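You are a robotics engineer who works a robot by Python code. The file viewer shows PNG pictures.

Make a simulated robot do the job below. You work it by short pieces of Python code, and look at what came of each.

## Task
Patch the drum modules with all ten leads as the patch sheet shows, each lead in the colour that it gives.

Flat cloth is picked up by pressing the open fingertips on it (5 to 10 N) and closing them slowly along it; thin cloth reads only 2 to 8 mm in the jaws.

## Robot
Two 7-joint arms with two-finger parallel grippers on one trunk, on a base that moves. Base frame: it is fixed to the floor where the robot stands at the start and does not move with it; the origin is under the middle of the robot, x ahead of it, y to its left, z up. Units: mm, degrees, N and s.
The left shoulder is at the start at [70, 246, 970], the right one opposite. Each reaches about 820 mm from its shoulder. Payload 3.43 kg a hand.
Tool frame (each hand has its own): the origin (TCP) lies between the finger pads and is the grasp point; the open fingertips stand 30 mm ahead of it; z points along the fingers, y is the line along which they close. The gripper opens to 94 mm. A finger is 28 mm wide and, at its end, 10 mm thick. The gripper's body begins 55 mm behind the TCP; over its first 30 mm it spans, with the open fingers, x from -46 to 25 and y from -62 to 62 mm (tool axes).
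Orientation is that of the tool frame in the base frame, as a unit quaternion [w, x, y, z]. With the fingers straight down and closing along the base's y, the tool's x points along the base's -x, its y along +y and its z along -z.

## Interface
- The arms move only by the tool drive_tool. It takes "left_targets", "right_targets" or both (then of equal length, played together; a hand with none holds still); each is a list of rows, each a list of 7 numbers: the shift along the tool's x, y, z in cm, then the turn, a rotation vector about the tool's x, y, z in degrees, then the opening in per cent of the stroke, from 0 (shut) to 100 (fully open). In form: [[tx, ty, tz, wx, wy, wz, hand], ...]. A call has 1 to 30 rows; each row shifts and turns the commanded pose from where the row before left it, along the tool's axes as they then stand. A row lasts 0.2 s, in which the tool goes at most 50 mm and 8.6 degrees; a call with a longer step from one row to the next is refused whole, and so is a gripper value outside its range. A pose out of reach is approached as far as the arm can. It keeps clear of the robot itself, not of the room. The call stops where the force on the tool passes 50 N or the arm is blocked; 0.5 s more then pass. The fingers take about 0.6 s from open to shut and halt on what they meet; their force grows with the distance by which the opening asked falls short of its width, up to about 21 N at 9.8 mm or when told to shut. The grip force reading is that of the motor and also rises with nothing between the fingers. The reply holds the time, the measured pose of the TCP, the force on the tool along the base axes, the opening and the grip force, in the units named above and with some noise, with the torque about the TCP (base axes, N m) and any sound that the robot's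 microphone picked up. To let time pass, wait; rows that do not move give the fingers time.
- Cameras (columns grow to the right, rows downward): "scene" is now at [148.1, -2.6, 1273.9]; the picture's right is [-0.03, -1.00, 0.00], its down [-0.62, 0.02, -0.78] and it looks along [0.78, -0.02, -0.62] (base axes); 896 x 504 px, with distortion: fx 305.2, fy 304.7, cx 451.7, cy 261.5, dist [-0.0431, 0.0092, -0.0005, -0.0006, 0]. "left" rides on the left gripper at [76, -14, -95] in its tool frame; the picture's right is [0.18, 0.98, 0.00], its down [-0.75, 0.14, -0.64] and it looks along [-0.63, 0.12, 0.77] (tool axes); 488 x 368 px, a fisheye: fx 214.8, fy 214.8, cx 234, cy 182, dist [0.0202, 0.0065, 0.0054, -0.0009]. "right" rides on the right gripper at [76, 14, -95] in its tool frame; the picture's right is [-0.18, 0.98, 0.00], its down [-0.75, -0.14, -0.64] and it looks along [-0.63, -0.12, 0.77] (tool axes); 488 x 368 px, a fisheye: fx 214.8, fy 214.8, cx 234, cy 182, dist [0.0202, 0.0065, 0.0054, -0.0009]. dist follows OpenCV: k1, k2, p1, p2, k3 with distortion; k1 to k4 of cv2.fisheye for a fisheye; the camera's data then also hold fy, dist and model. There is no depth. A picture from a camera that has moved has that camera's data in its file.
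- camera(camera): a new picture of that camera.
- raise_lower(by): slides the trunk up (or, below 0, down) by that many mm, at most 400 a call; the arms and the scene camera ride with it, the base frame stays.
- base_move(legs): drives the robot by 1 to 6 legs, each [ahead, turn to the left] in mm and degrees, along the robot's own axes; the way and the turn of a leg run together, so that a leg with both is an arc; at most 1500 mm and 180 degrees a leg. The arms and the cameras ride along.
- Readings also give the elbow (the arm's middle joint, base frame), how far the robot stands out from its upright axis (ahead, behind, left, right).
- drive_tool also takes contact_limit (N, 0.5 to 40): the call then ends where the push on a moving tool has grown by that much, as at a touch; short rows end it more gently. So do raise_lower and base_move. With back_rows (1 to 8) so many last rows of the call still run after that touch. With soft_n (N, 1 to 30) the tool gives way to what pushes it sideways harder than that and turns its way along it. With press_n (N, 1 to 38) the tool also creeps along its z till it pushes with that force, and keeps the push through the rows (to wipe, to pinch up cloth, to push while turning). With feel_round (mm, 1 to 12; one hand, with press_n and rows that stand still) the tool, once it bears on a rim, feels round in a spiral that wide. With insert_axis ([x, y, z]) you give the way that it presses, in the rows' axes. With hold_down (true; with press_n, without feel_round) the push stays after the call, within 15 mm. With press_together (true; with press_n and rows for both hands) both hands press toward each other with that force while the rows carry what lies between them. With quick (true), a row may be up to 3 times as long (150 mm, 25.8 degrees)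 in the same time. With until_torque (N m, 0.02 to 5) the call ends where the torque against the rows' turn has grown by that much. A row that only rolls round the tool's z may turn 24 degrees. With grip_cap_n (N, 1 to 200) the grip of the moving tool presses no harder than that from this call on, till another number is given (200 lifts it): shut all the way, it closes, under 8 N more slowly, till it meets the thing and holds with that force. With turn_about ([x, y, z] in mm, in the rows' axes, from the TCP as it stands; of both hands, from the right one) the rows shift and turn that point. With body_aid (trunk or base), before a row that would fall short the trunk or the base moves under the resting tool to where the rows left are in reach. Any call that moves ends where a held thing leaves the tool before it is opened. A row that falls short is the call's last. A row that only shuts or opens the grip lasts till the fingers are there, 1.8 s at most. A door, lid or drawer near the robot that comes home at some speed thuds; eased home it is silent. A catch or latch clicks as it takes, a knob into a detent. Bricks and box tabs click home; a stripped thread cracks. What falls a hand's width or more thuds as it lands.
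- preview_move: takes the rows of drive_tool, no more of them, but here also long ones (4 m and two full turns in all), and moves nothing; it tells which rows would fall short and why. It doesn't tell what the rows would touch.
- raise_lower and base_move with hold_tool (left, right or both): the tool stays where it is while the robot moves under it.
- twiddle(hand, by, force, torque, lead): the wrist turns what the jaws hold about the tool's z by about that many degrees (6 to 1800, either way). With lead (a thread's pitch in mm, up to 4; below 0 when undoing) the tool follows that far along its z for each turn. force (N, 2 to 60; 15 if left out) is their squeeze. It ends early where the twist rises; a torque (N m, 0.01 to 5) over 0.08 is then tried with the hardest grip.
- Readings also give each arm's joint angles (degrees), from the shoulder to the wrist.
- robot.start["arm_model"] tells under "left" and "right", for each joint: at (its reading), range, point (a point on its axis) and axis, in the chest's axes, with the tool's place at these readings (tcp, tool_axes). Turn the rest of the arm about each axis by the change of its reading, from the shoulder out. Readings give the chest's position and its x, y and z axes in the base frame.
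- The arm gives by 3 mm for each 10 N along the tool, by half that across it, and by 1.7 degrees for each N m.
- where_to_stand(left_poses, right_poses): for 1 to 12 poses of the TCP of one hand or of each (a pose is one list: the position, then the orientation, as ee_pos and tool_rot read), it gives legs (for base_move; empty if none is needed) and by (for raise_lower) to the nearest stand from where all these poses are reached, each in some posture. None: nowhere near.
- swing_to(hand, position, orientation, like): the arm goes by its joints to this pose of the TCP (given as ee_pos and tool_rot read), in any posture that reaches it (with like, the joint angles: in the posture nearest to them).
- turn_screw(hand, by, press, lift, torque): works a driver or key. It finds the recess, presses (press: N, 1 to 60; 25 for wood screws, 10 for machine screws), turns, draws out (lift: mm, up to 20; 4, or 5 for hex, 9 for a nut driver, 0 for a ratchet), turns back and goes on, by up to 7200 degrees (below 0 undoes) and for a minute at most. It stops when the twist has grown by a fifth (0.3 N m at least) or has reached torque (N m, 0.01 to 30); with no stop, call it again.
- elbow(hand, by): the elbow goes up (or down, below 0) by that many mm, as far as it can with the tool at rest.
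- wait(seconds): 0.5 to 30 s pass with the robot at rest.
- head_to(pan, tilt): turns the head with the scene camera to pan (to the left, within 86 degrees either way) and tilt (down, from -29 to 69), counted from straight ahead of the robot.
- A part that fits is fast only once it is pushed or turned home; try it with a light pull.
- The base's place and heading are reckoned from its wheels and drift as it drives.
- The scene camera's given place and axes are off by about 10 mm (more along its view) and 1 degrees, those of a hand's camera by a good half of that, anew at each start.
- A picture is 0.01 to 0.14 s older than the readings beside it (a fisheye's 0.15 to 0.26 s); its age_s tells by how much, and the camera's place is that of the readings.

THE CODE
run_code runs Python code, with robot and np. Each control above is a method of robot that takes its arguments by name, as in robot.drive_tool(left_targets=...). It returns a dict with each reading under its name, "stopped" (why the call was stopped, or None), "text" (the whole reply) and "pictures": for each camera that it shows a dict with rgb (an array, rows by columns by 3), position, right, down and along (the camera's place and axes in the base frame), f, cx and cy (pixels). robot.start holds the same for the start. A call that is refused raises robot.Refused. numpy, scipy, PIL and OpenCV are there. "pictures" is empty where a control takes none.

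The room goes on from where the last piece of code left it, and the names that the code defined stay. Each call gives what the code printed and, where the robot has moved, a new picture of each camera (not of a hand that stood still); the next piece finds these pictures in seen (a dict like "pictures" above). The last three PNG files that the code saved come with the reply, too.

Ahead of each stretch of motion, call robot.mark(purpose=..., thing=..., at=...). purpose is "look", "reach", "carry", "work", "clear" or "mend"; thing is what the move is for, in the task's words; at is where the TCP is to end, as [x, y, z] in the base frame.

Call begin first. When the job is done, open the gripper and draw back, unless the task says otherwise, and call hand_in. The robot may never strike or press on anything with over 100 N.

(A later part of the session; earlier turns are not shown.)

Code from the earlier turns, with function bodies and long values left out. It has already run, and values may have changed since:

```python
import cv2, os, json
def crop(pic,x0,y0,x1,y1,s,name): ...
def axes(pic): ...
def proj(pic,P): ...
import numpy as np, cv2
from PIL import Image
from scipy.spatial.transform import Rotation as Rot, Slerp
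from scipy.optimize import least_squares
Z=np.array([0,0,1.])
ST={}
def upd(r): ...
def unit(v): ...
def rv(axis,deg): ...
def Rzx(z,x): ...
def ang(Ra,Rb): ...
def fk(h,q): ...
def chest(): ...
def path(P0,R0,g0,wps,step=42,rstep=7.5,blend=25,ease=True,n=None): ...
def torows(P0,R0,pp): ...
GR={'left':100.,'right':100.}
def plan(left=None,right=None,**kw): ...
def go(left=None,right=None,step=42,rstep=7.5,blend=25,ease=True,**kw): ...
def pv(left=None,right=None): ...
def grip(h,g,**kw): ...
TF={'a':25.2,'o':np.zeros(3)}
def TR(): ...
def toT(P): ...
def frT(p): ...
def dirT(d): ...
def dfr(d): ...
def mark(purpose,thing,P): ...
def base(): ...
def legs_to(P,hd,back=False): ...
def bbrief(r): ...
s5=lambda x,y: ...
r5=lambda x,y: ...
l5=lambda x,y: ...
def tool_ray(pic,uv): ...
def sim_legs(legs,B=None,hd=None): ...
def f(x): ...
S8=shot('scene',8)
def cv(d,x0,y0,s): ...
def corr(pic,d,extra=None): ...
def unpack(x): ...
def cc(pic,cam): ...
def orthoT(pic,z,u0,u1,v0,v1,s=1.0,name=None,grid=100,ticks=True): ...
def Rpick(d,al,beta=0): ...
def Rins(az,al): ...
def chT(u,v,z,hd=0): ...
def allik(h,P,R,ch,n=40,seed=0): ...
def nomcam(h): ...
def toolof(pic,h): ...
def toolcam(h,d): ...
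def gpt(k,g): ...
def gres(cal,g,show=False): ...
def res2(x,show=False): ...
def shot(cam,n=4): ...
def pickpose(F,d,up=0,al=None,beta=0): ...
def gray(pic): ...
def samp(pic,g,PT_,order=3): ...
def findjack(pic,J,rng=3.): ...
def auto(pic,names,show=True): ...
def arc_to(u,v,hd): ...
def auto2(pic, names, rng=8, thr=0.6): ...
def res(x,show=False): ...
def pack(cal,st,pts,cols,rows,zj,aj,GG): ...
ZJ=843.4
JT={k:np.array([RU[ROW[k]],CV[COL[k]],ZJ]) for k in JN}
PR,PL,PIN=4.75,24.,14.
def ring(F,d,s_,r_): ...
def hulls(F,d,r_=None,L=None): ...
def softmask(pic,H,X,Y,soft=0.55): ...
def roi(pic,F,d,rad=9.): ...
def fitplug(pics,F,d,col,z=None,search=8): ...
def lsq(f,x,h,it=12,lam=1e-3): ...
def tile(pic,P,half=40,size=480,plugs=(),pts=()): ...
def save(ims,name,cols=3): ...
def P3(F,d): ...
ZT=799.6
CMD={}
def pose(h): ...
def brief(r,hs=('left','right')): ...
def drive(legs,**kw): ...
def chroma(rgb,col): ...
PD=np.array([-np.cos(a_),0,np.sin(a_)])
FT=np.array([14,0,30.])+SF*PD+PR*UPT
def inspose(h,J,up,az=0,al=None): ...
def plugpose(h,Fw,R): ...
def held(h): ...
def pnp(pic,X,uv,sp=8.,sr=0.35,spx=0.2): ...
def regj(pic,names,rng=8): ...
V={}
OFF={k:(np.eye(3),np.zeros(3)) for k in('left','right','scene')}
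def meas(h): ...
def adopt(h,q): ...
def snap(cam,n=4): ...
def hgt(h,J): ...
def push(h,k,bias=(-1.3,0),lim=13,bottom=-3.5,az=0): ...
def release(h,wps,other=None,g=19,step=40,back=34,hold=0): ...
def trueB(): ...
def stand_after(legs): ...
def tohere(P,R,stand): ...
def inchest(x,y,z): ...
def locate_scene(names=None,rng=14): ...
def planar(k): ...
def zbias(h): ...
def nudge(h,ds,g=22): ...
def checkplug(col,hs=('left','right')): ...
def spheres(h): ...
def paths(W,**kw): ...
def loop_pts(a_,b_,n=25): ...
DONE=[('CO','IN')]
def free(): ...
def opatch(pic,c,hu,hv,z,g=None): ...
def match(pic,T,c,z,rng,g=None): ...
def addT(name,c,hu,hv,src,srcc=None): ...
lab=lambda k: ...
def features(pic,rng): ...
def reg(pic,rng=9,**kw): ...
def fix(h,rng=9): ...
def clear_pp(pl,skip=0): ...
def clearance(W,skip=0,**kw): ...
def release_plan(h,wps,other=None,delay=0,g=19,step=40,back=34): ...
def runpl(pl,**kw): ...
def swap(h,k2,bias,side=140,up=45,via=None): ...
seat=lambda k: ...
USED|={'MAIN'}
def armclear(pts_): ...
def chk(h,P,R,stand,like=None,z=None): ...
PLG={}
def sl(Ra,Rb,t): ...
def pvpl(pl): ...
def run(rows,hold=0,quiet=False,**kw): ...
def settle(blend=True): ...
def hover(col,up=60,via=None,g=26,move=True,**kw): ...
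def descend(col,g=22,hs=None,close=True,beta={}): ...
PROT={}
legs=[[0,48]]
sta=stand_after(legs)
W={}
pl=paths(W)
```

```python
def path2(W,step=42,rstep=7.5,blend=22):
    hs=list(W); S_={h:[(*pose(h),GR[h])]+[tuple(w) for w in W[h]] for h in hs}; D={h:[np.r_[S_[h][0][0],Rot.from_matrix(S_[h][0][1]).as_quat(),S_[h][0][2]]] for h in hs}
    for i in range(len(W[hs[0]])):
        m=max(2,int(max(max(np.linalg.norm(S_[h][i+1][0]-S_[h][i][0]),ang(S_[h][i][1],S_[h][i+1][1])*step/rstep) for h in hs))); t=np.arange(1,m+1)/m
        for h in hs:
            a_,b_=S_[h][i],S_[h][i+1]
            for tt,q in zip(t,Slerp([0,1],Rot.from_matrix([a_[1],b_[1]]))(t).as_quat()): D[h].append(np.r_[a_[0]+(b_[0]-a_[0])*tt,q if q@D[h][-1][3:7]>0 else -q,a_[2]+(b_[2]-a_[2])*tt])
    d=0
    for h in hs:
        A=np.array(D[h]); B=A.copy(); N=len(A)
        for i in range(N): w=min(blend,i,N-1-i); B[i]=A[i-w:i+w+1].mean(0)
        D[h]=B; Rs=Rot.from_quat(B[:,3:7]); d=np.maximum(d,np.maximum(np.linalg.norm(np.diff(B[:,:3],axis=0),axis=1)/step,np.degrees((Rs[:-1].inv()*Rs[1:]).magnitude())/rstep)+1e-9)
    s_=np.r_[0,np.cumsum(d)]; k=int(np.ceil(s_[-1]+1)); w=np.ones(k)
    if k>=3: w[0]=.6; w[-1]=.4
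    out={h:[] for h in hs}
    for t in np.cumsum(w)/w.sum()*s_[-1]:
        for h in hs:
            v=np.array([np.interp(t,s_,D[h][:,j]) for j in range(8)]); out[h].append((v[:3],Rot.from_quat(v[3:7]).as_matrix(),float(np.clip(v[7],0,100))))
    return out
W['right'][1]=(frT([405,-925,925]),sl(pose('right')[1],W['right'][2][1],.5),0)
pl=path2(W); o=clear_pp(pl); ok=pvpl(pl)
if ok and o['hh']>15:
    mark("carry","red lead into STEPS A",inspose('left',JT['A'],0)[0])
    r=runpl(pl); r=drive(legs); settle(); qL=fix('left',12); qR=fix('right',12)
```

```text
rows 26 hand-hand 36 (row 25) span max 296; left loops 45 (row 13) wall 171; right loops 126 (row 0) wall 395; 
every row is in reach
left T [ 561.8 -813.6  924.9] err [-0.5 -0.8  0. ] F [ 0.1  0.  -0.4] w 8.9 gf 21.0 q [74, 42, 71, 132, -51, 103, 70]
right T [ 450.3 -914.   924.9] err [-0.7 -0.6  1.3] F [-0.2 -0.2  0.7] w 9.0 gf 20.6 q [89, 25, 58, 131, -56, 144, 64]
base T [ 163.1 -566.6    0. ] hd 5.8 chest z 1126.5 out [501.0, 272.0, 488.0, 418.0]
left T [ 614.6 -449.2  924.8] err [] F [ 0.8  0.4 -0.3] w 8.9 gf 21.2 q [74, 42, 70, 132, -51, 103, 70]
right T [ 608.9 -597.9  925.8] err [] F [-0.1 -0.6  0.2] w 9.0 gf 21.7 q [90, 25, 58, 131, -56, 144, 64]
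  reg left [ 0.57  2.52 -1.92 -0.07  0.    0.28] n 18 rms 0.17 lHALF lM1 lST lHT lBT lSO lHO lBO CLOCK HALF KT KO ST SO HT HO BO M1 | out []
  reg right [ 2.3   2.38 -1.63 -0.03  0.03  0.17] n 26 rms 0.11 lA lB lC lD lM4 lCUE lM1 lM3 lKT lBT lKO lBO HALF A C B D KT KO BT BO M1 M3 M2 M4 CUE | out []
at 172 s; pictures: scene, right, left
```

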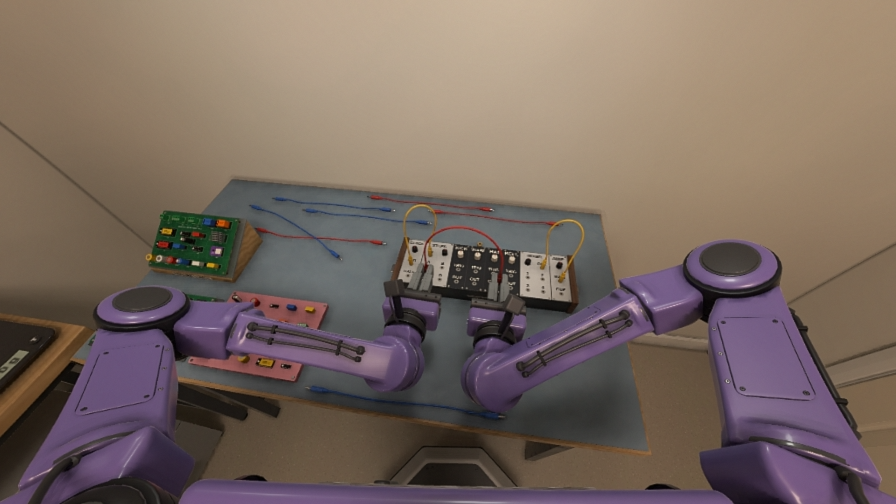

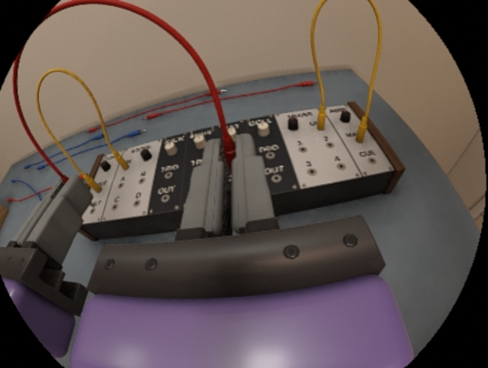

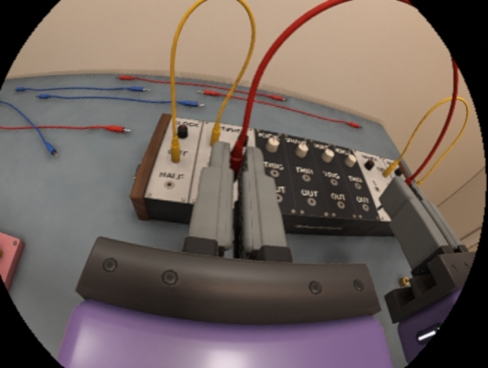

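```python
BIAS={'left':-1.5,'right':-1.1}
def insert(h,k,col,bias=None):
    o='left' if h=='right' else 'right'; settle(); q=fix(h,4); qo=fix(o,4); print('   over',k,hgt(h,JT[k]).round(1))
    ims=[]
    if qo is not None: ims=[tile(qo,frT(JT[k]+[0,0,12]),25,480,[held(h)],[frT(JT[k])]),tile(qo,frT(JT[k]+[0,0,12]),25,480)]
    if q is not None: ims.append(tile(q,held(h)[0],40,480,[held(h)]))
    save(ims,'a.png')
    if q is None or q['n']<4: print('no fix, not pushed'); return None
    mark("work",col+" lead into "+NAMES[k],inspose(h,JT[k],0)[0])
    r=push(h,k,bias=bias or (BIAS[h],0),bottom=-2.5+min(PROT.get(h,0),0.5))
    if 'snap' in r['text']: USED.add(k); return True
    print('NO SNAP'); return False
NAMES=dict(A='STEPS A',B='STEPS B',C='STEPS C',D='STEPS D',KT='KICK TRIG',ST='SNARE TRIG',HT='HAT TRIG',BT='BELL TRIG',KO='KICK OUT',SO='SNARE OUT',HO='HAT OUT',BO='BELL OUT',M1='MIXER 1',M2='MIXER 2',M3='MIXER 3',M4='MIXER 4')
def first(h,k,k2,col,side=140,ou=-15,oup=40):
    o='left' if h=='right' else 'right'; sg=1 if o=='left' else -1
    Jo=np.array([min(JT[k][0],JT[k2][0])+ou,JT[k][1]+sg*max(side,abs(JT[k2][1]-JT[k][1])),ZJ])
    W={h:[(*inspose(h,JT[k]+[BIAS[h]-14,0,0],29),0),(*inspose(h,JT[k]+[BIAS[h],0,0],24),0)],o:[(*inspose(o,Jo+[-10,0,0],oup+3),0),(*inspose(o,Jo,oup),0)]}
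    pl=path2(W,step=25,blend=8); c=clear_pp(pl); assert c['hh']>12
    mark("carry",col+" lead into "+NAMES[k],inspose(h,JT[k],0)[0]); return runpl(pl)
first('left','A','ST','red'); insert('left','A','red')
```

```text
rows 4 hand-hand 28 (row 2) span max 147; left loops 22 (row 3) wall 292; right loops 118 (row 3) wall 306; 
left T [ 677.2 -435.2  888.9] err [ 0.3 -0.9 -1.3] F [0.1 0.2 0.7] w 8.9 gf 20.9 q [73, 38, 71, 118, -46, 92, 79]
right T [ 663.7 -575.2  904.9] err [ 0.3 -1.4 -1.7] F [ 0.6  0.1 -0.2] w 9.0 gf 21.3 q [83, 27, 63, 120, -48, 124, 72]
  reg left [-0.26 -0.25 -1.    0.12 -0.1   0.16] n 15 rms 0.23 lHALF lKT lST lHT lKO lSO lHO CLOCK HALF KT KO ST SO HT HO | out []
  reg right [ 0.26 -1.05 -0.68  0.   -0.08 -0.05] n 25 rms 0.12 lA lB lD lM4 lCUE lM1 lM3 lKT lBT lKO lBO MIXER A C B D KT KO BT BO M1 M3 M2 M4 CUE | out []
   over A [-1.8 -0.7 22.6]
left T [ 677.2 -435.2  862.4] err [-0.3 -0.6  3.6] F [-3.5  0.7  6.9] w 8.9 gf 21.0 q [71, 38, 70, 116, -48, 90, 82]
  | heard: snap
   height [-1.5  0.  -2.5] torque [ 0.   -0.09 -0.04]
at 177 s; pictures: scene, right, left, a.png
```

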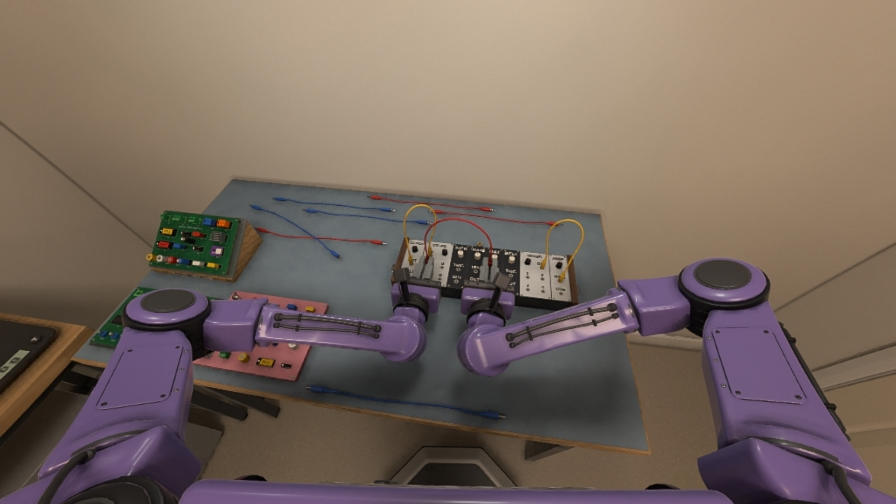

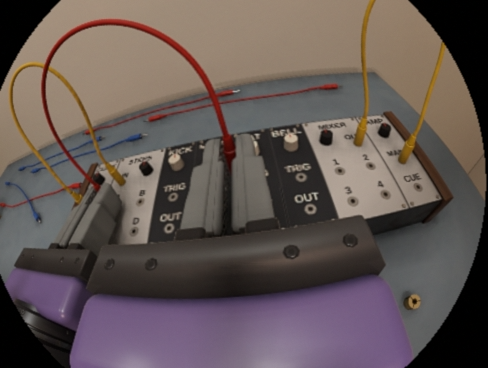

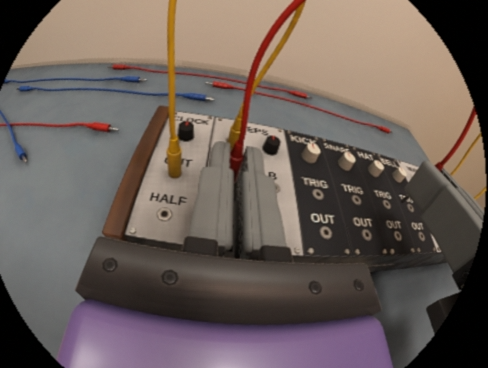

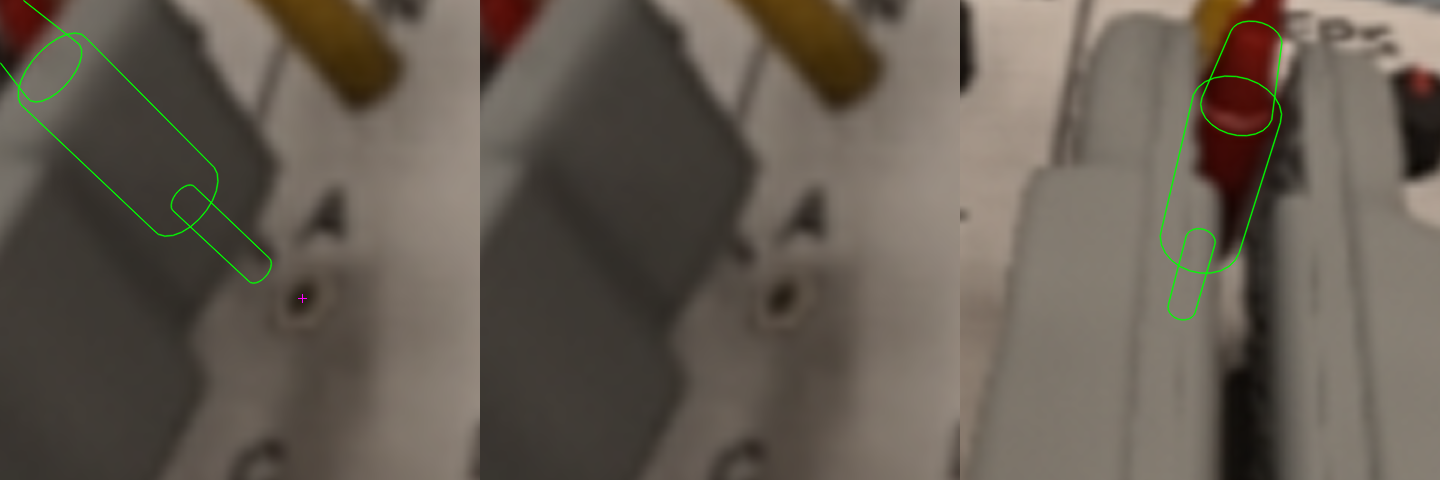

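```python
def swap(h,k2,col,side=140,up=42,ub=655):
    o='left' if h=='right' else 'right'; sg=1 if h=='left' else -1; P,R=pose(h); v0=toT(P)[1]; vs=JT[k2][1]+sg*side; u0=toT(P+R@FT)[0]
    if sg*(v0-vs)>0: vs=v0
    Ps,Rs=inspose(h,[min(ub,u0-48),vs,ZJ],up); Pm=frT([toT(Ps)[0],v0+0.1*(vs-v0),toT(P)[2]+16])
    ow=[(*inspose(o,JT[k2]+[BIAS[o]-12,0,0],30),0),(*inspose(o,JT[k2]+[BIAS[o],0,0],24),0)]
    for delay in(0,1,2,3,4):
        pl=release_plan(h,[(Pm,R,19),(Ps,Rs,19)],other=ow,delay=delay,step=30); c=clear_pp(pl,3)
        if c['hh']>15: break
    else: raise Exception('too close')
    mark("carry",col+" lead into "+NAMES[k2],inspose(o,JT[k2],0)[0]); return runpl(pl)
def seats(h,ks,name='b.png'):
    pic=snap(h); save([tile(pic,frT(JT[k]+[0,0,10]),22,400,[seat(k)]) for k in ks],name)
swap('left','ST','red'); insert('right','ST','red'); seats('left',['A'])
```

```text
rows 6 hand-hand 17 (row 3) span max 150; right loops 100 (row 5) wall 292; left loops 48 (row 5) wall 292; 
right T [ 677.6 -548.4  888.9] err [ 1.2 -0.6  0.8] F [-0.4 -0.2  0.3] w 9.0 gf 21.1 q [80, 21, 65, 112, -46, 122, 73]
left T [ 627.5 -408.4  906.9] err [-1.6  2.  -0.7] F [ 0.5 -0.   0.3] w 17.9 gf 0.0 q [74, 48, 69, 131, -50, 95, 76]
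  reg right [-0.23  0.09  1.12  0.03  0.    0.01] n 27 rms 0.14 lHALF lB lC lD lM4 lCUE lM1 lM3 lHT lBT lHO lBO STEPS MIXER HALF C B D HT HO BT BO M1 M3 M2 M4 CUE | out []
  reg left [-0.85  0.83  0.59 -0.06  0.05 -0.09] n 11 rms 0.14 lB lKT lST lKO lSO B D KT KO ST SO | out []
   over ST [-0.9 -0.2 25.5]
STOPPED: stopped in row 10 (right hand): the force on the tool changed by as much as was asked; the commanded pose now 
right T [ 676.3 -547.3  880.1] err [-1.3  1.2 17.7] F [-0.8 -0.8  4.4] w 9.0 gf 21.1 q [79, 20, 64, 111, -48, 122, 74]
   height [-2.1  1.1 15.5] torque [-0.05 -0.06 -0.05]
NO SNAP
at 183 s; pictures: scene, right, left, a.png, b.png
```

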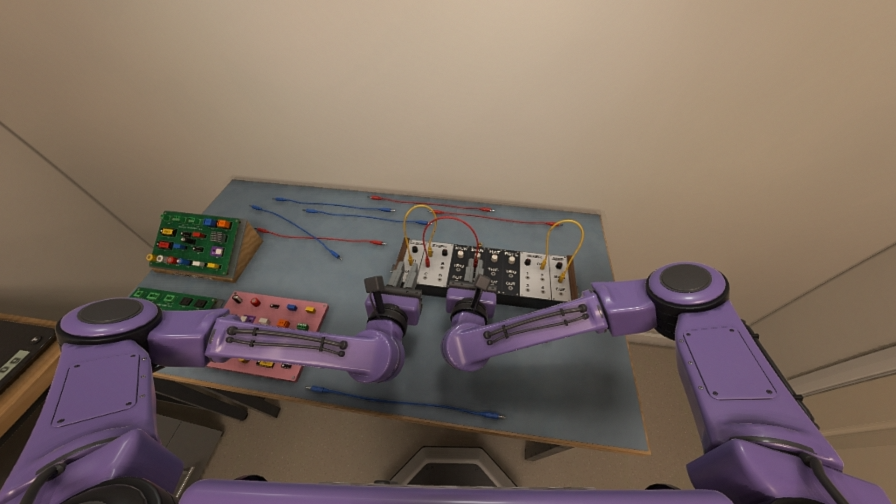

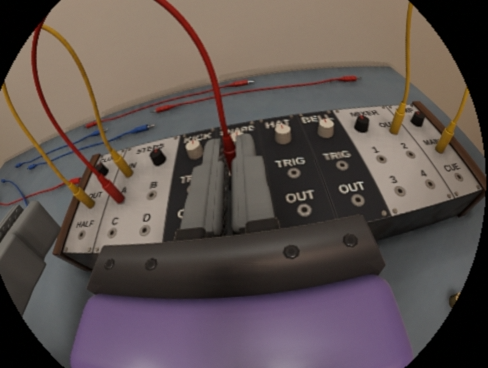

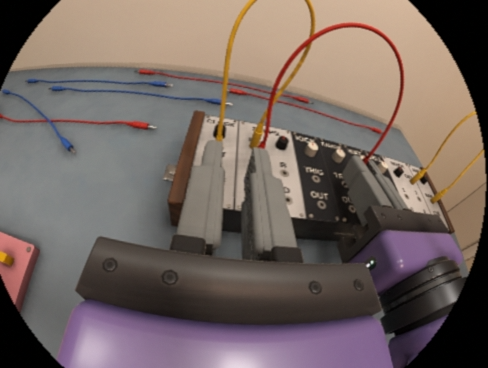

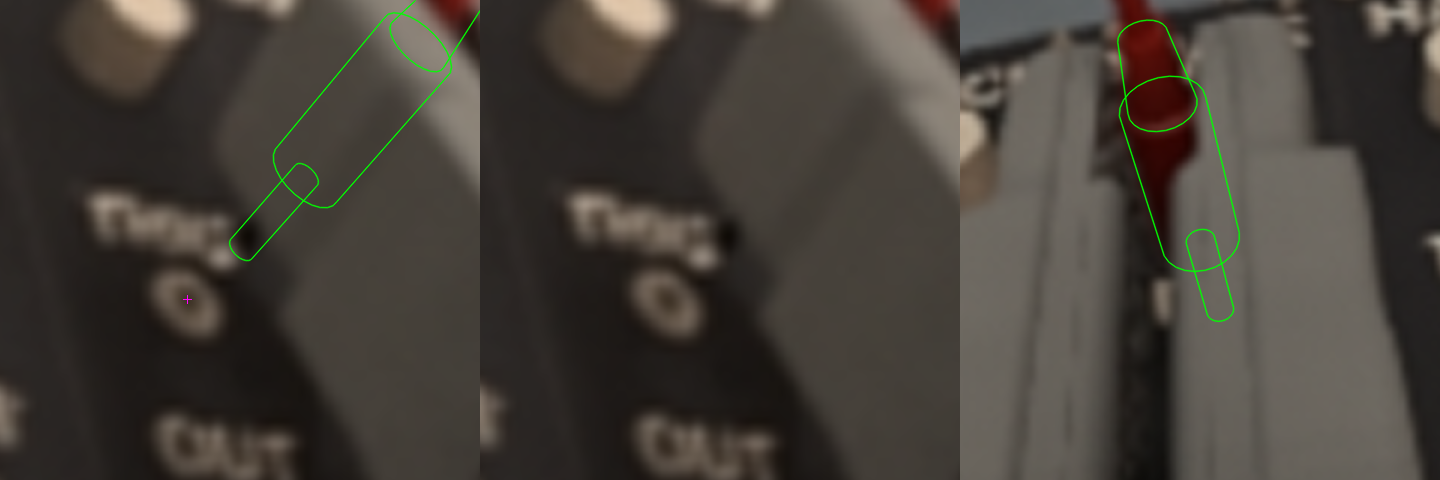

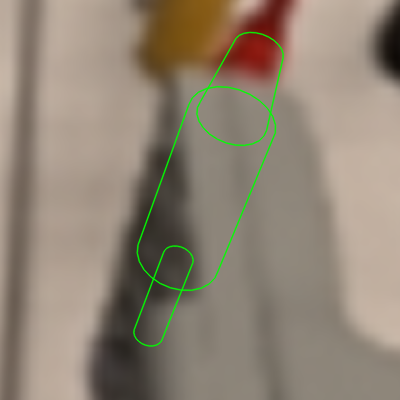

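```python
settle(); q=fix('right',4); print(hgt('right',JT['ST']),dirT(ST['right_force']),dirT(ST['right_wrist_torque']),dirT(pose('right')[1]@PD)*57.3)
qo=fix('left',4); k='ST';h='right'
save([tile(qo,frT(JT[k]+[0,0,12]),25,480,[held(h)],[frT(JT[k])]),tile(qo,frT(JT[k]+[0,0,12]),25,480),tile(q,held(h)[0],40,480,[held(h)]),tile(q,seat('A')[0],25,480,[seat('A')])],'a.png',2)
```

```text
reg right [-0.42  0.65 -0.62 -0.04 -0.03  0.18] n 26 rms 0.13 lHALF lB lC lD lM4 lCUE lM1 lM3 lHT lBT lHO lBO MIXER HALF C B D HT HO BT BO M1 M3 M2 M4 CUE | out []
[-2.75  2.01 14.97] [ 1.6  -1.76  3.1 ] [-0.02 -0.13  0.01] [  0.65  -0.04 -57.3 ]
  reg left [ 0.01 -0.37  0.32 -0.01 -0.04  0.03] n 11 rms 0.18 lB lM1 lKT lKO B D KT KO SO M1 M2 | out []
at 183 s; pictures: scene, a.png
```

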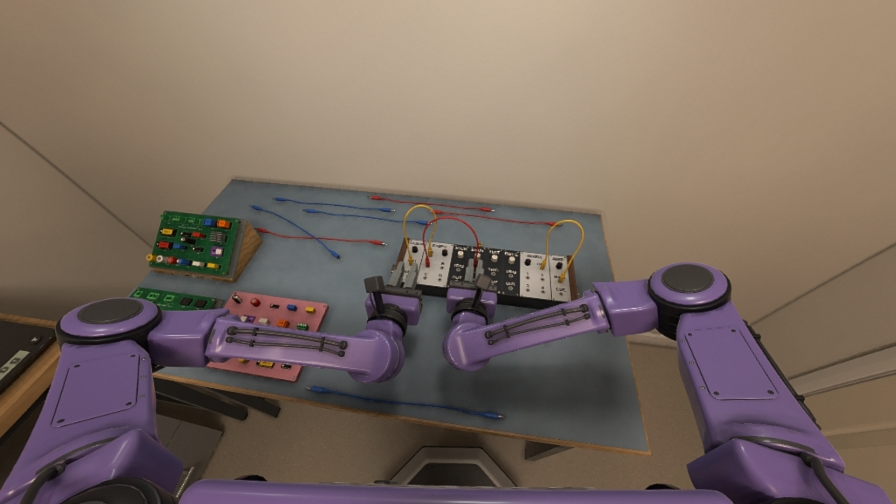

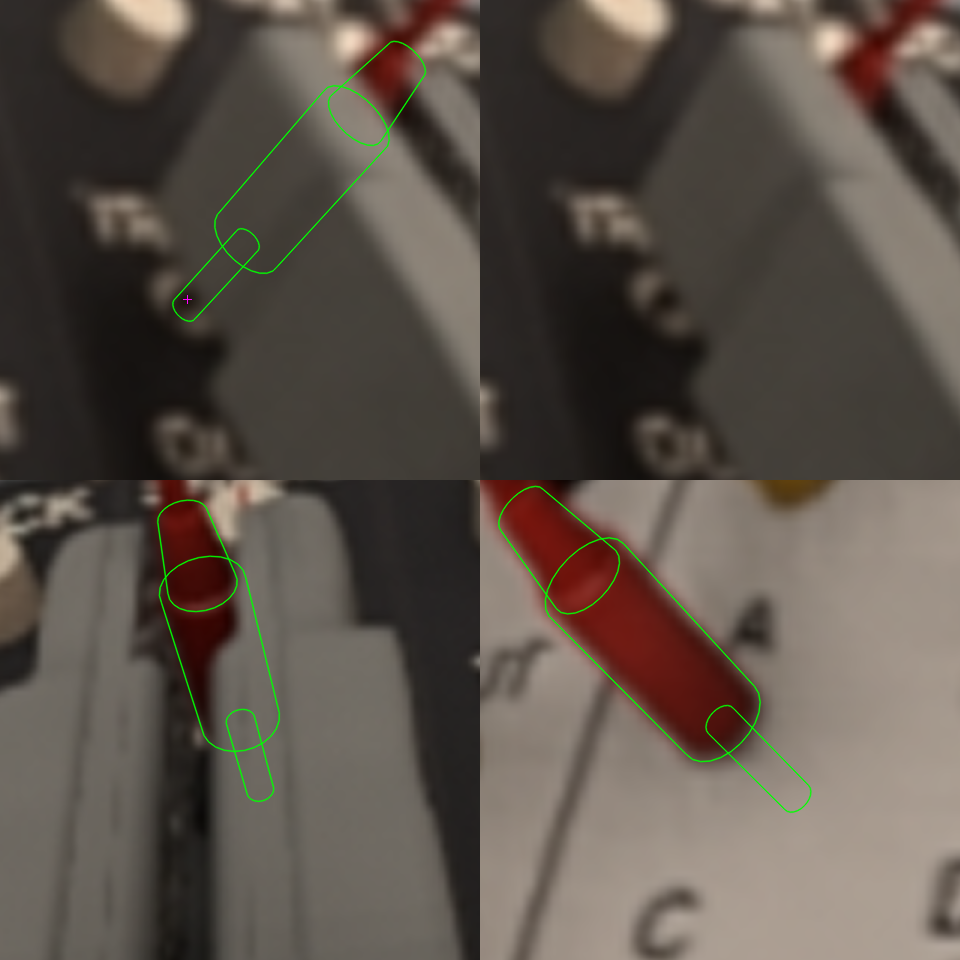

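```python
def repush(h,k,col,bias=None):
    b=bias or (BIAS[h],0); J=JT[k]+[b[0],b[1],0]; e=hgt(h,J); P,R=pose(h); d=dfr([-e[0],-e[1],0])
    mark("mend",col+" lead into "+NAMES[k],inspose(h,JT[k],0)[0])
    pp=[(P+2*Z+.3*d,R,0),(P+2*Z+d,R,0),(P+1*Z+d,R,0)]+[(P+d-Z*x,R,0) for x in np.arange(0.5,e[2]+3.2-min(PROT.get(h,0),.5),1.5)]
    r=run({h:torows(P,R,pp)},contact_limit=13,hold=1); print('   height',(toT(meas(h)[0]+meas(h)[1]@FT)-JT[k]).round(1))
    if 'snap' in r['text']: USED.add(k); return True
    print('NO SNAP'); return False
repush('right','ST','red')
```

```text
STOPPED: stopped in row 16 (right hand): the force on the tool changed by as much as was asked; the commanded pose now 
right T [ 676.6 -548.9  865.8] err [-0.7 -0.4  3.2] F [-2.4 -1.1  2.1] w 9.0 gf 21.1 q [78, 20, 63, 109, -48, 120, 76]
  | heard: snap
   height [-1.7 -0.4  1.3]
at 187 s; pictures: scene, right
```

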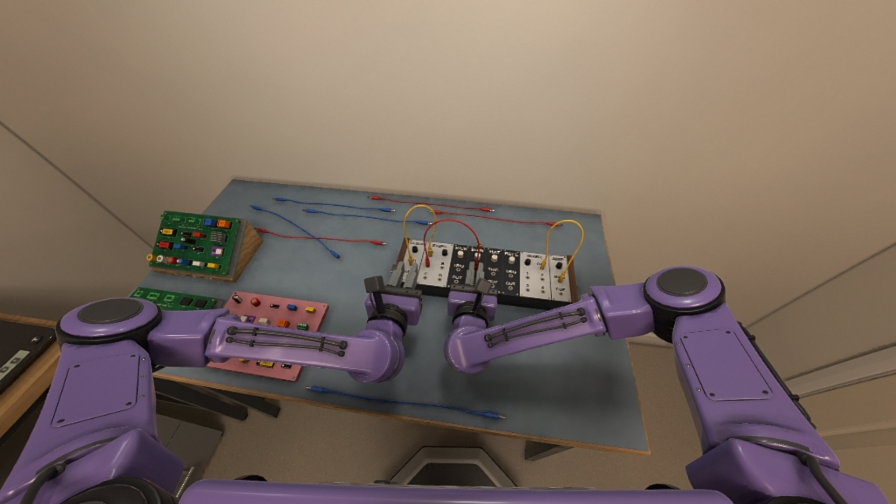

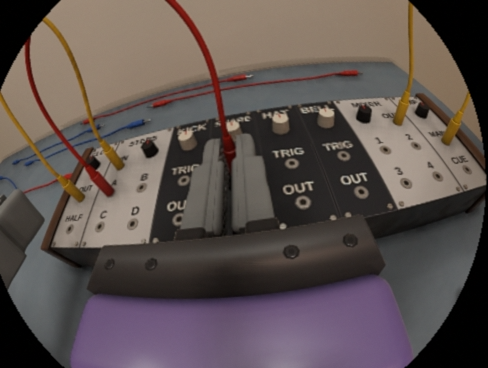

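```python
DONE.append(('A','ST'))
import glob
def loadpic(fn):
    d=json.load(open(fn.replace('.png','.json'))); d={k:(np.array(v) if isinstance(v,list) else v) for k,v in d.items()}; d['rgb']=np.array(Image.open(fn).convert('RGB')); return d
S20=snap('scene',4)
crop(S8,590,270,740,350,8,'a.png'); crop(S20,610,290,760,370,8,'b.png')
for nm,pic,uvs in(('S8',V['S10'],[]),):
    pass
S8c=cc(S8,'scene'); S20v=reg(S20,8)
for u_ in(980,990,1000,1010,1020): print(u_,[((proj(S8c,frT([u_,-1500,z_]))[0]-[590,270])*8).round(0).tolist() for z_ in(0,100)],[((proj(S20v,frT([u_,-1400,z_]))[0]-[610,290])*8).round(0).tolist() for z_ in(0,100)])
PLG={}
for h,F,d in(('left',(933,-403),(0,1)),('right',(932,-768),(0,-1))):
    F2,d2,info=fitplug(V['S10'],F,d,'r',search=8); print(F2,info); PLG[h]=(F2,d2)
FAR={}
for h,F,d in(('left',(962,-208),(0,1)),('right',(963,-571),(0,-1))):
    F2,d2,info=fitplug(V['S10'],F,d,'r',search=8); print(F2,info); FAR[h]=(F2,d2)
```

```text
reg scene [-1.6   5.91 -0.6  -0.17  0.09  0.92] n 17 rms 0.16 lB lM4 lM1 lM3 lBT lKO lBO C B D SO HT M1 M3 M2 M4 CUE | out ['HO']
980 [[370.0, 300.0], [453.0, 216.0]] [[238.0, 440.0], [323.0, 374.0]]
990 [[364.0, 286.0], [446.0, 201.0]] [[235.0, 425.0], [319.0, 359.0]]
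1000 [[357.0, 271.0], [439.0, 186.0]] [[231.0, 410.0], [315.0, 343.0]]
1010 [[351.0, 257.0], [432.0, 172.0]] [[228.0, 395.0], [311.0, 327.0]]
1020 [[345.0, 243.0], [425.0, 157.0]] [[224.0, 380.0], [307.0, 312.0]]
[ 931.86 -405.01] {'r': np.float64(4.48), 'rms': 0.128, 'yaw': np.float64(89.5)}
[ 931.05 -763.76] {'r': np.float64(4.45), 'rms': 0.12, 'yaw': np.float64(-90.1)}
[ 965.79 -210.59] {'r': np.float64(4.49), 'rms': 0.126, 'yaw': np.float64(90.2)}
[ 962.44 -568.91] {'r': np.float64(4.62), 'rms': 0.108, 'yaw': np.float64(-91.4)}
at 187 s; pictures: a.png, b.png
```

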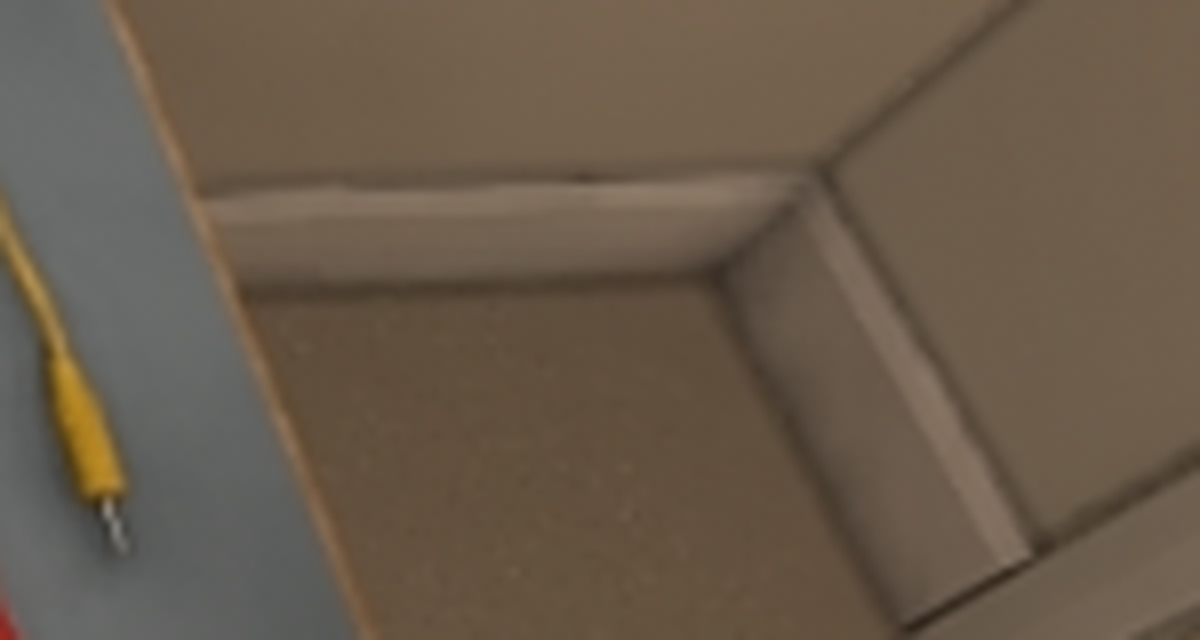

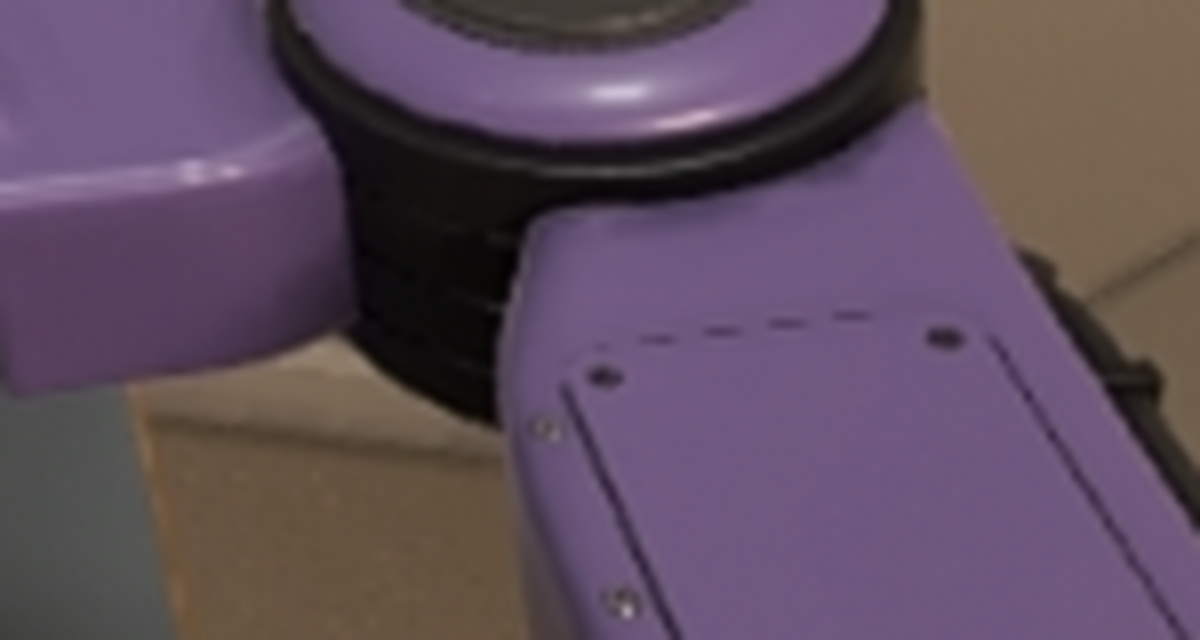

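```python
def arc_to(u,v,hd):
    tgt=frT([u,v,0]); B0,h0=trueB(); B0[2]=0
    def f(x):
        B,h_,_=sim_legs([[x[0],x[1]],[x[2],x[3]]],B0,h0); return np.r_[(B-tgt)[:2],8*(h_-TF['a']-hd),0.02*x[1],0.02*x[3],0.02*(x[0]-x[2])]
    d=(tgt-B0)@rv(Z,h0)[:,0]; s_=least_squares(f,[d/2,0,d/2,0]); return [s_.x[:2].round(1).tolist(),s_.x[2:].round(1).tolist()]
def common(h='right'):
    o=planar(h)
    for k in OFF: OFF[k]=o
def fold(h,sta,up=245,mid=0.45,umid=625,g=26,ends=None):
    """release with h and take both hands up over the loops to the pick pose of the next stand"""
    o='left' if h=='right' else 'right'; W={}
    for k in(h,o):
        P,R=pose(k); Pe,Re=ends[k] if ends else tohere(*pickpose(*PLG[k],up),sta); p0,pe=toT(P),toT(Pe); print(k,'to',pe.round(0))
        um=min(umid,pe[0]+20); W[k]=[(frT([min(um,p0[0]-35) if k==h else min(um,p0[0]+10),p0[1]+.15*(pe[1]-p0[1]),p0[2]+.25*(pe[2]-p0[2])]),sl(R,Re,.1),19),(frT([um,p0[1]+.75*(pe[1]-p0[1]),p0[2]+.85*(pe[2]-p0[2])]),sl(R,Re,.7),22),(Pe,Re,g)]
    P,R=pose(h); P1=P+(1.5 if ST[h+'_force'][2]>7 else 0.4)*Z; f=unit([R[0,2],R[1,2],0]); Po,Ro=pose(o)
    W[h]=[(P1-30*unit(f-.15*Z),R,19)]+W[h]; W[o]=[(Po+5*Z,Ro,GR[o])]+W[o]
    sv=CMD[h],GR[h]; CMD[h]=(P1,R); GR[h]=19; pl=path2(W,blend=14); CMD[h],GR[h]=sv
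    pl[h]=[(P1,R,0),(P1,R,19)]+pl[h]; pl[o]=[(Po,Ro,GR[o])]*2+pl[o]; c=clear_pp(pl,4); return pl,c,pvpl(pl)
OFF['scene']=planar('right'); print(toT(trueB()[0]),trueB()[1]-TF['a'])
legs=arc_to(330,-537,3); sta=stand_after(legs); print(legs,toT(sta[0]),sta[1]-TF['a'])
for h in PLG: chk(h,*pickpose(*PLG[h],0),sta)
pl,c,ok=fold('right',sta)
```

```text
[ 158.75 -569.      0.  ] 6.750593534499163
[[87.4, 9.5], [87.1, -13.3]] [ 329.98 -537.11    0.  ] 2.9505935344988785
   left [ 94.   4.  59.  54.  76.  91. -73.] err 0.0 elbow [ 678. -277. 1132.] wrist [ 931. -466. 1018.] forearm clear 71
   right [100.  29.  55.  74.  74.  86. -70.] err 0.0 elbow [ 683. -882. 1155.] wrist [ 931. -703. 1018.] forearm clear 93
right to [ 772. -734. 1077.]
left to [ 752. -419. 1077.]
rows 20 hand-hand 39 (row 2) span max 293; right loops 26 (row 16) wall 172; left loops 30 (row 17) wall 190; 
every row is in reach
at 187 s; pictures: scene
```

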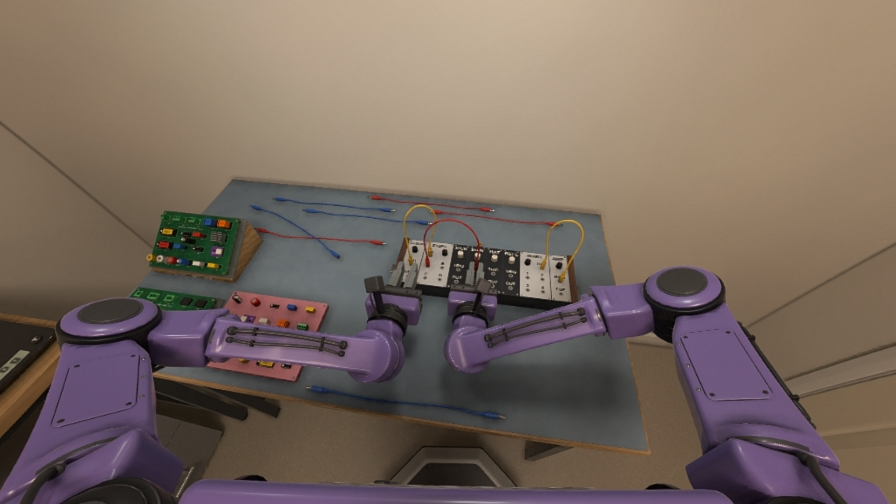

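```python
mark("reach","second red lead",pickpose(*PLG['right'])[0])
r=runpl(pl); c_,C_=chest()
for h in PLG:
    pts_=fk(h,ST[h+'_joint angles'])[2]; print(h,'wrist x',pts_[5][0].round(0),'tcp',fk(h,ST[h+'_joint angles'])[0].round(0))
print(ST['stands out'])
S21=snap('scene'); crop(S21,300,20,660,320,4,'a.png')
```

```text
right T [ 772.1 -733.8 1076.9] err [ 2.5  0.4 -1.6] F [-0.1 -0.5  0.1] w 23.6 gf 0.0 q [120, 30, 64, 71, 68, 121, -94]
left T [ 751.8 -418.8 1076.9] err [ 1.7  0.5 -2.3] F [ 1.1  0.2 -1.2] w 24.4 gf 0.1 q [118, 3, 61, 50, 79, 119, -95]
left wrist x 606.0 tcp [608.  78. -50.]
right wrist x 595.0 tcp [ 591. -238.  -50.]
[659.0, 272.0, 314.0, 446.0]
at 192 s; pictures: scene, right, left, a.png
```

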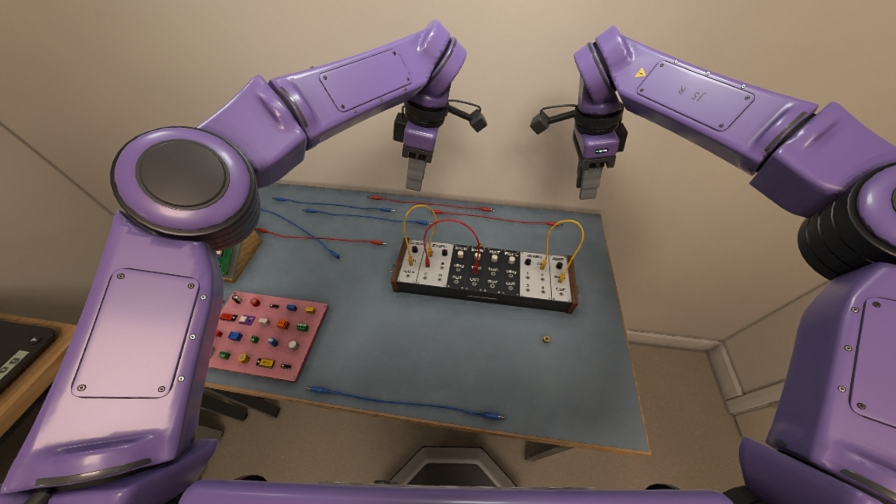

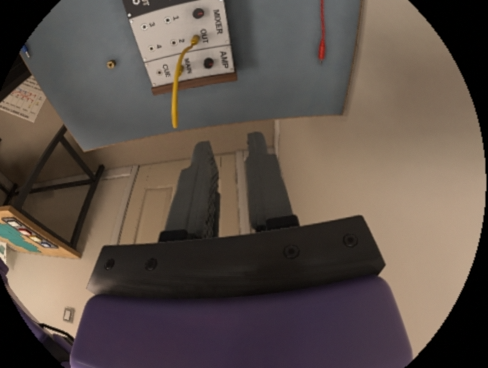

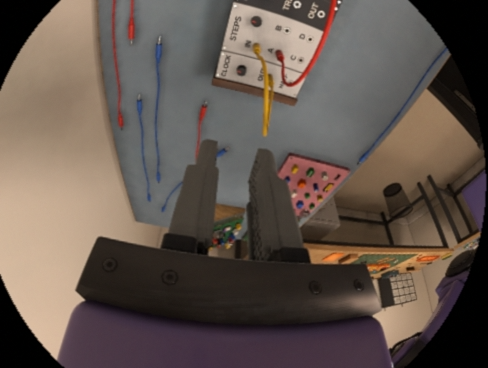

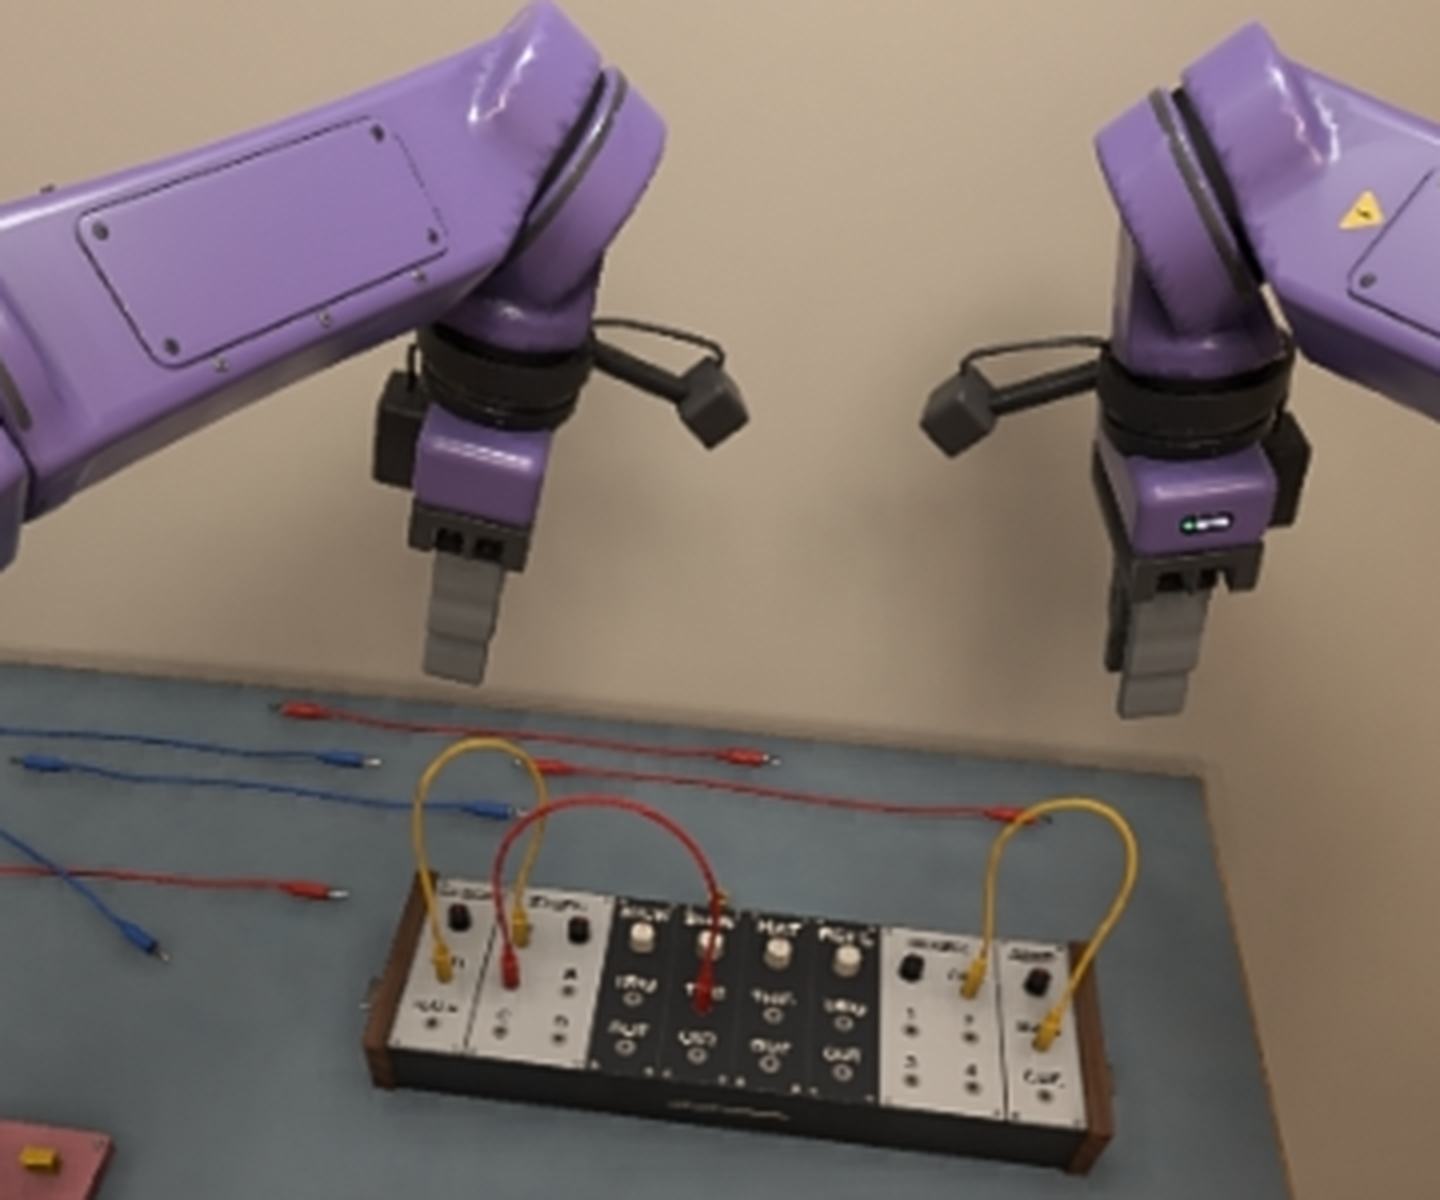

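```python
def locate(rng=12):
    S=snap('scene',4); q=reg(S,rng)
    if q is None or q['n']<4: print('NO SCENE FIX'); return S
    c=frT([700,-570,843]); Rd=axes(q).T@axes(S); c2=q['position']+Rd@(c-S['position']); a_=np.degrees(np.arctan2(Rd[1,0],Rd[0,0])); Rz=rv(Z,a_+1e-12); c2[2]=c[2]
    td=c2-Rz@c; Ro,t=OFF['scene']
    for k in OFF: OFF[k]=(Rz@Ro,Rz@t+td)
    CMD.clear(); return q
common('right'); legs=arc_to(315,-538,3)
r=drive(legs); q=locate()
hover('r')
```

```text
base T [ 316.7 -539.2    0. ] hd 2.6 chest z 1127.0 out [658.0, 272.0, 314.0, 447.0]
left T [ 913.4 -425.1 1077.2] err [] F [-0.3 -0.5  0. ] w 24.4 gf 0.0 q [118, 3, 61, 50, 79, 119, -94]
right T [ 915.2 -741.5 1076.4] err [] F [-0.5 -0.2 -1.5] w 23.6 gf 0.0 q [120, 30, 64, 71, 68, 120, -94]
  reg scene [ 6.47  3.5  -0.67 -0.13 -0.19  0.02] n 35 rms 0.11 lHALF lB lC lD lM4 lCUE lM1 lM3 lKT lHT lBT lKO lSO lHO lBO STEPS CLOCK AMP MIXER HALF C B D KT KO SO HT HO BT BO M1 M3 M2 M4 CUE | out []
rows 6 hand-hand 55 (row 5) span max 293; left loops 136 (row 4) wall 11; right loops 137 (row 5) wall 12; 
left T [ 931.7 -426.6  891.9] err [-1.6  2.  -0.7] F [ 0.1 -0.4  0.9] w 24.4 gf 0.0 q [99, 3, 61, 52, 75, 98, -79]
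right T [ 931.1 -742.2  891.9] err [0.6 2.8 0.7] F [-1.  -0.4 -0.4] w 23.6 gf 0.1 q [100, 32, 65, 73, 66, 99, -78]
left [ 935.44 -402.6 ] moved [3.6 2.4] {'r': np.float64(4.74), 'rms': 0.077, 'yaw': np.float64(89.9)}
right [ 932.47 -765.37] moved [ 1.4 -1.6] {'r': np.float64(4.73), 'rms': 0.075, 'yaw': np.float64(-91.2)}
at 197 s; pictures: scene, right, left, a.png
```

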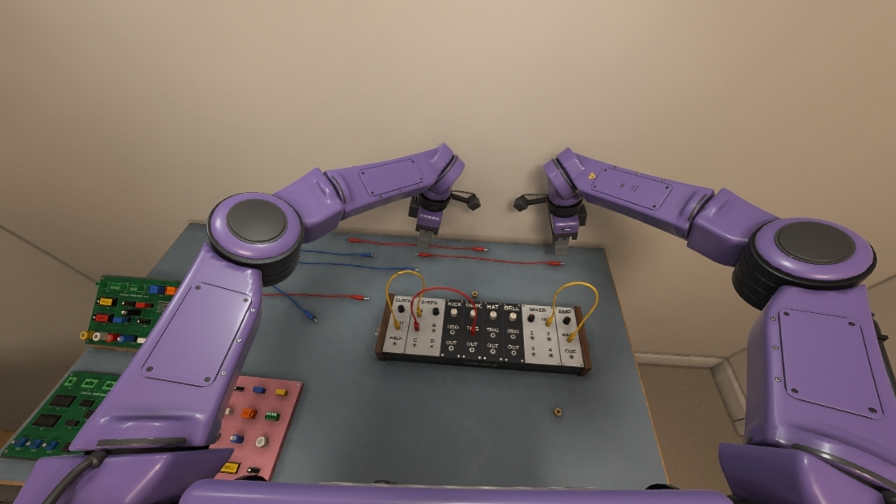

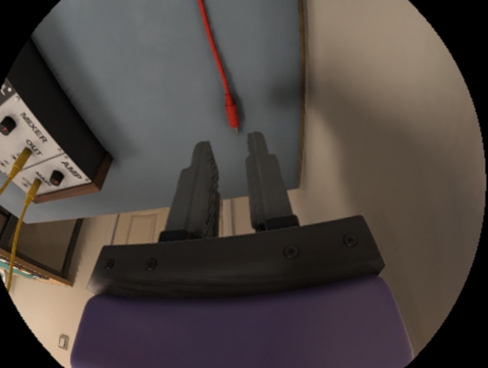

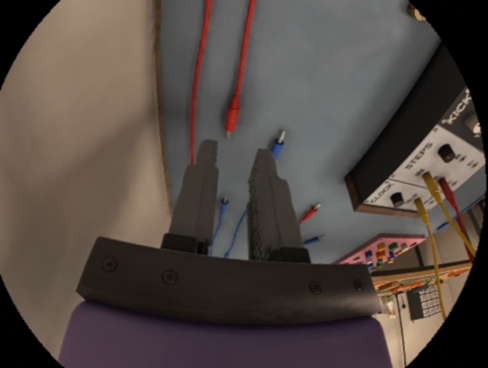

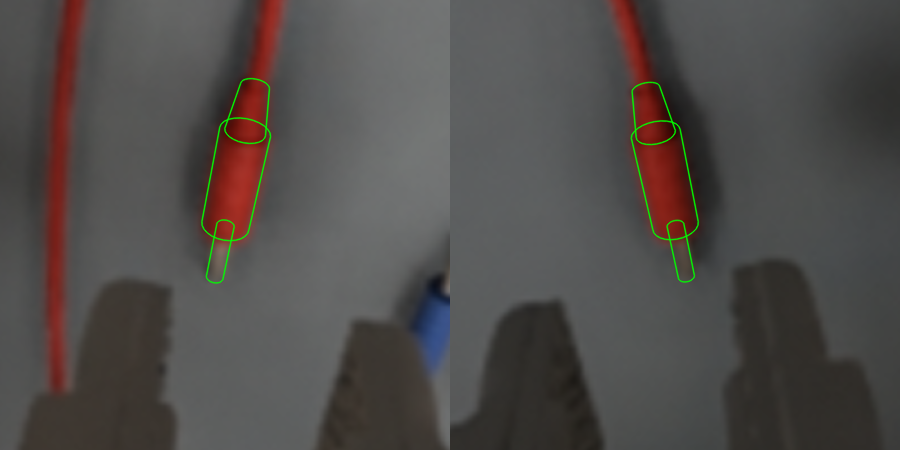

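```python
SF=29.7
ok=descend('r')
```

```text
left Fz 4.8 corner z 800.4 plug in tool [-14.3   0.8  31.2] {'r': np.float64(4.25), 'rms': 0.142, 'yaw': np.float64(89.2)}
right Fz 4.5 corner z 799.7 plug in tool [-13.2   1.   30.9] {'r': np.float64(4.09), 'rms': 0.126, 'yaw': np.float64(-90.9)}
left T [ 935.4 -424.8  830.4] err [-2.  -0.7  2.5] F [-1.3  1.   3.7] w 8.8 gf 20.5 q [91, 0, 61, 45, 75, 93, -78]
right T [ 932.9 -743.1  830.4] err [-2.2  0.6  1.9] F [-1.2  0.   4.6] w 8.7 gf 21.1 q [94, 30, 65, 70, 65, 92, -73]
at 200 s; pictures: scene, right, left, a.png
```

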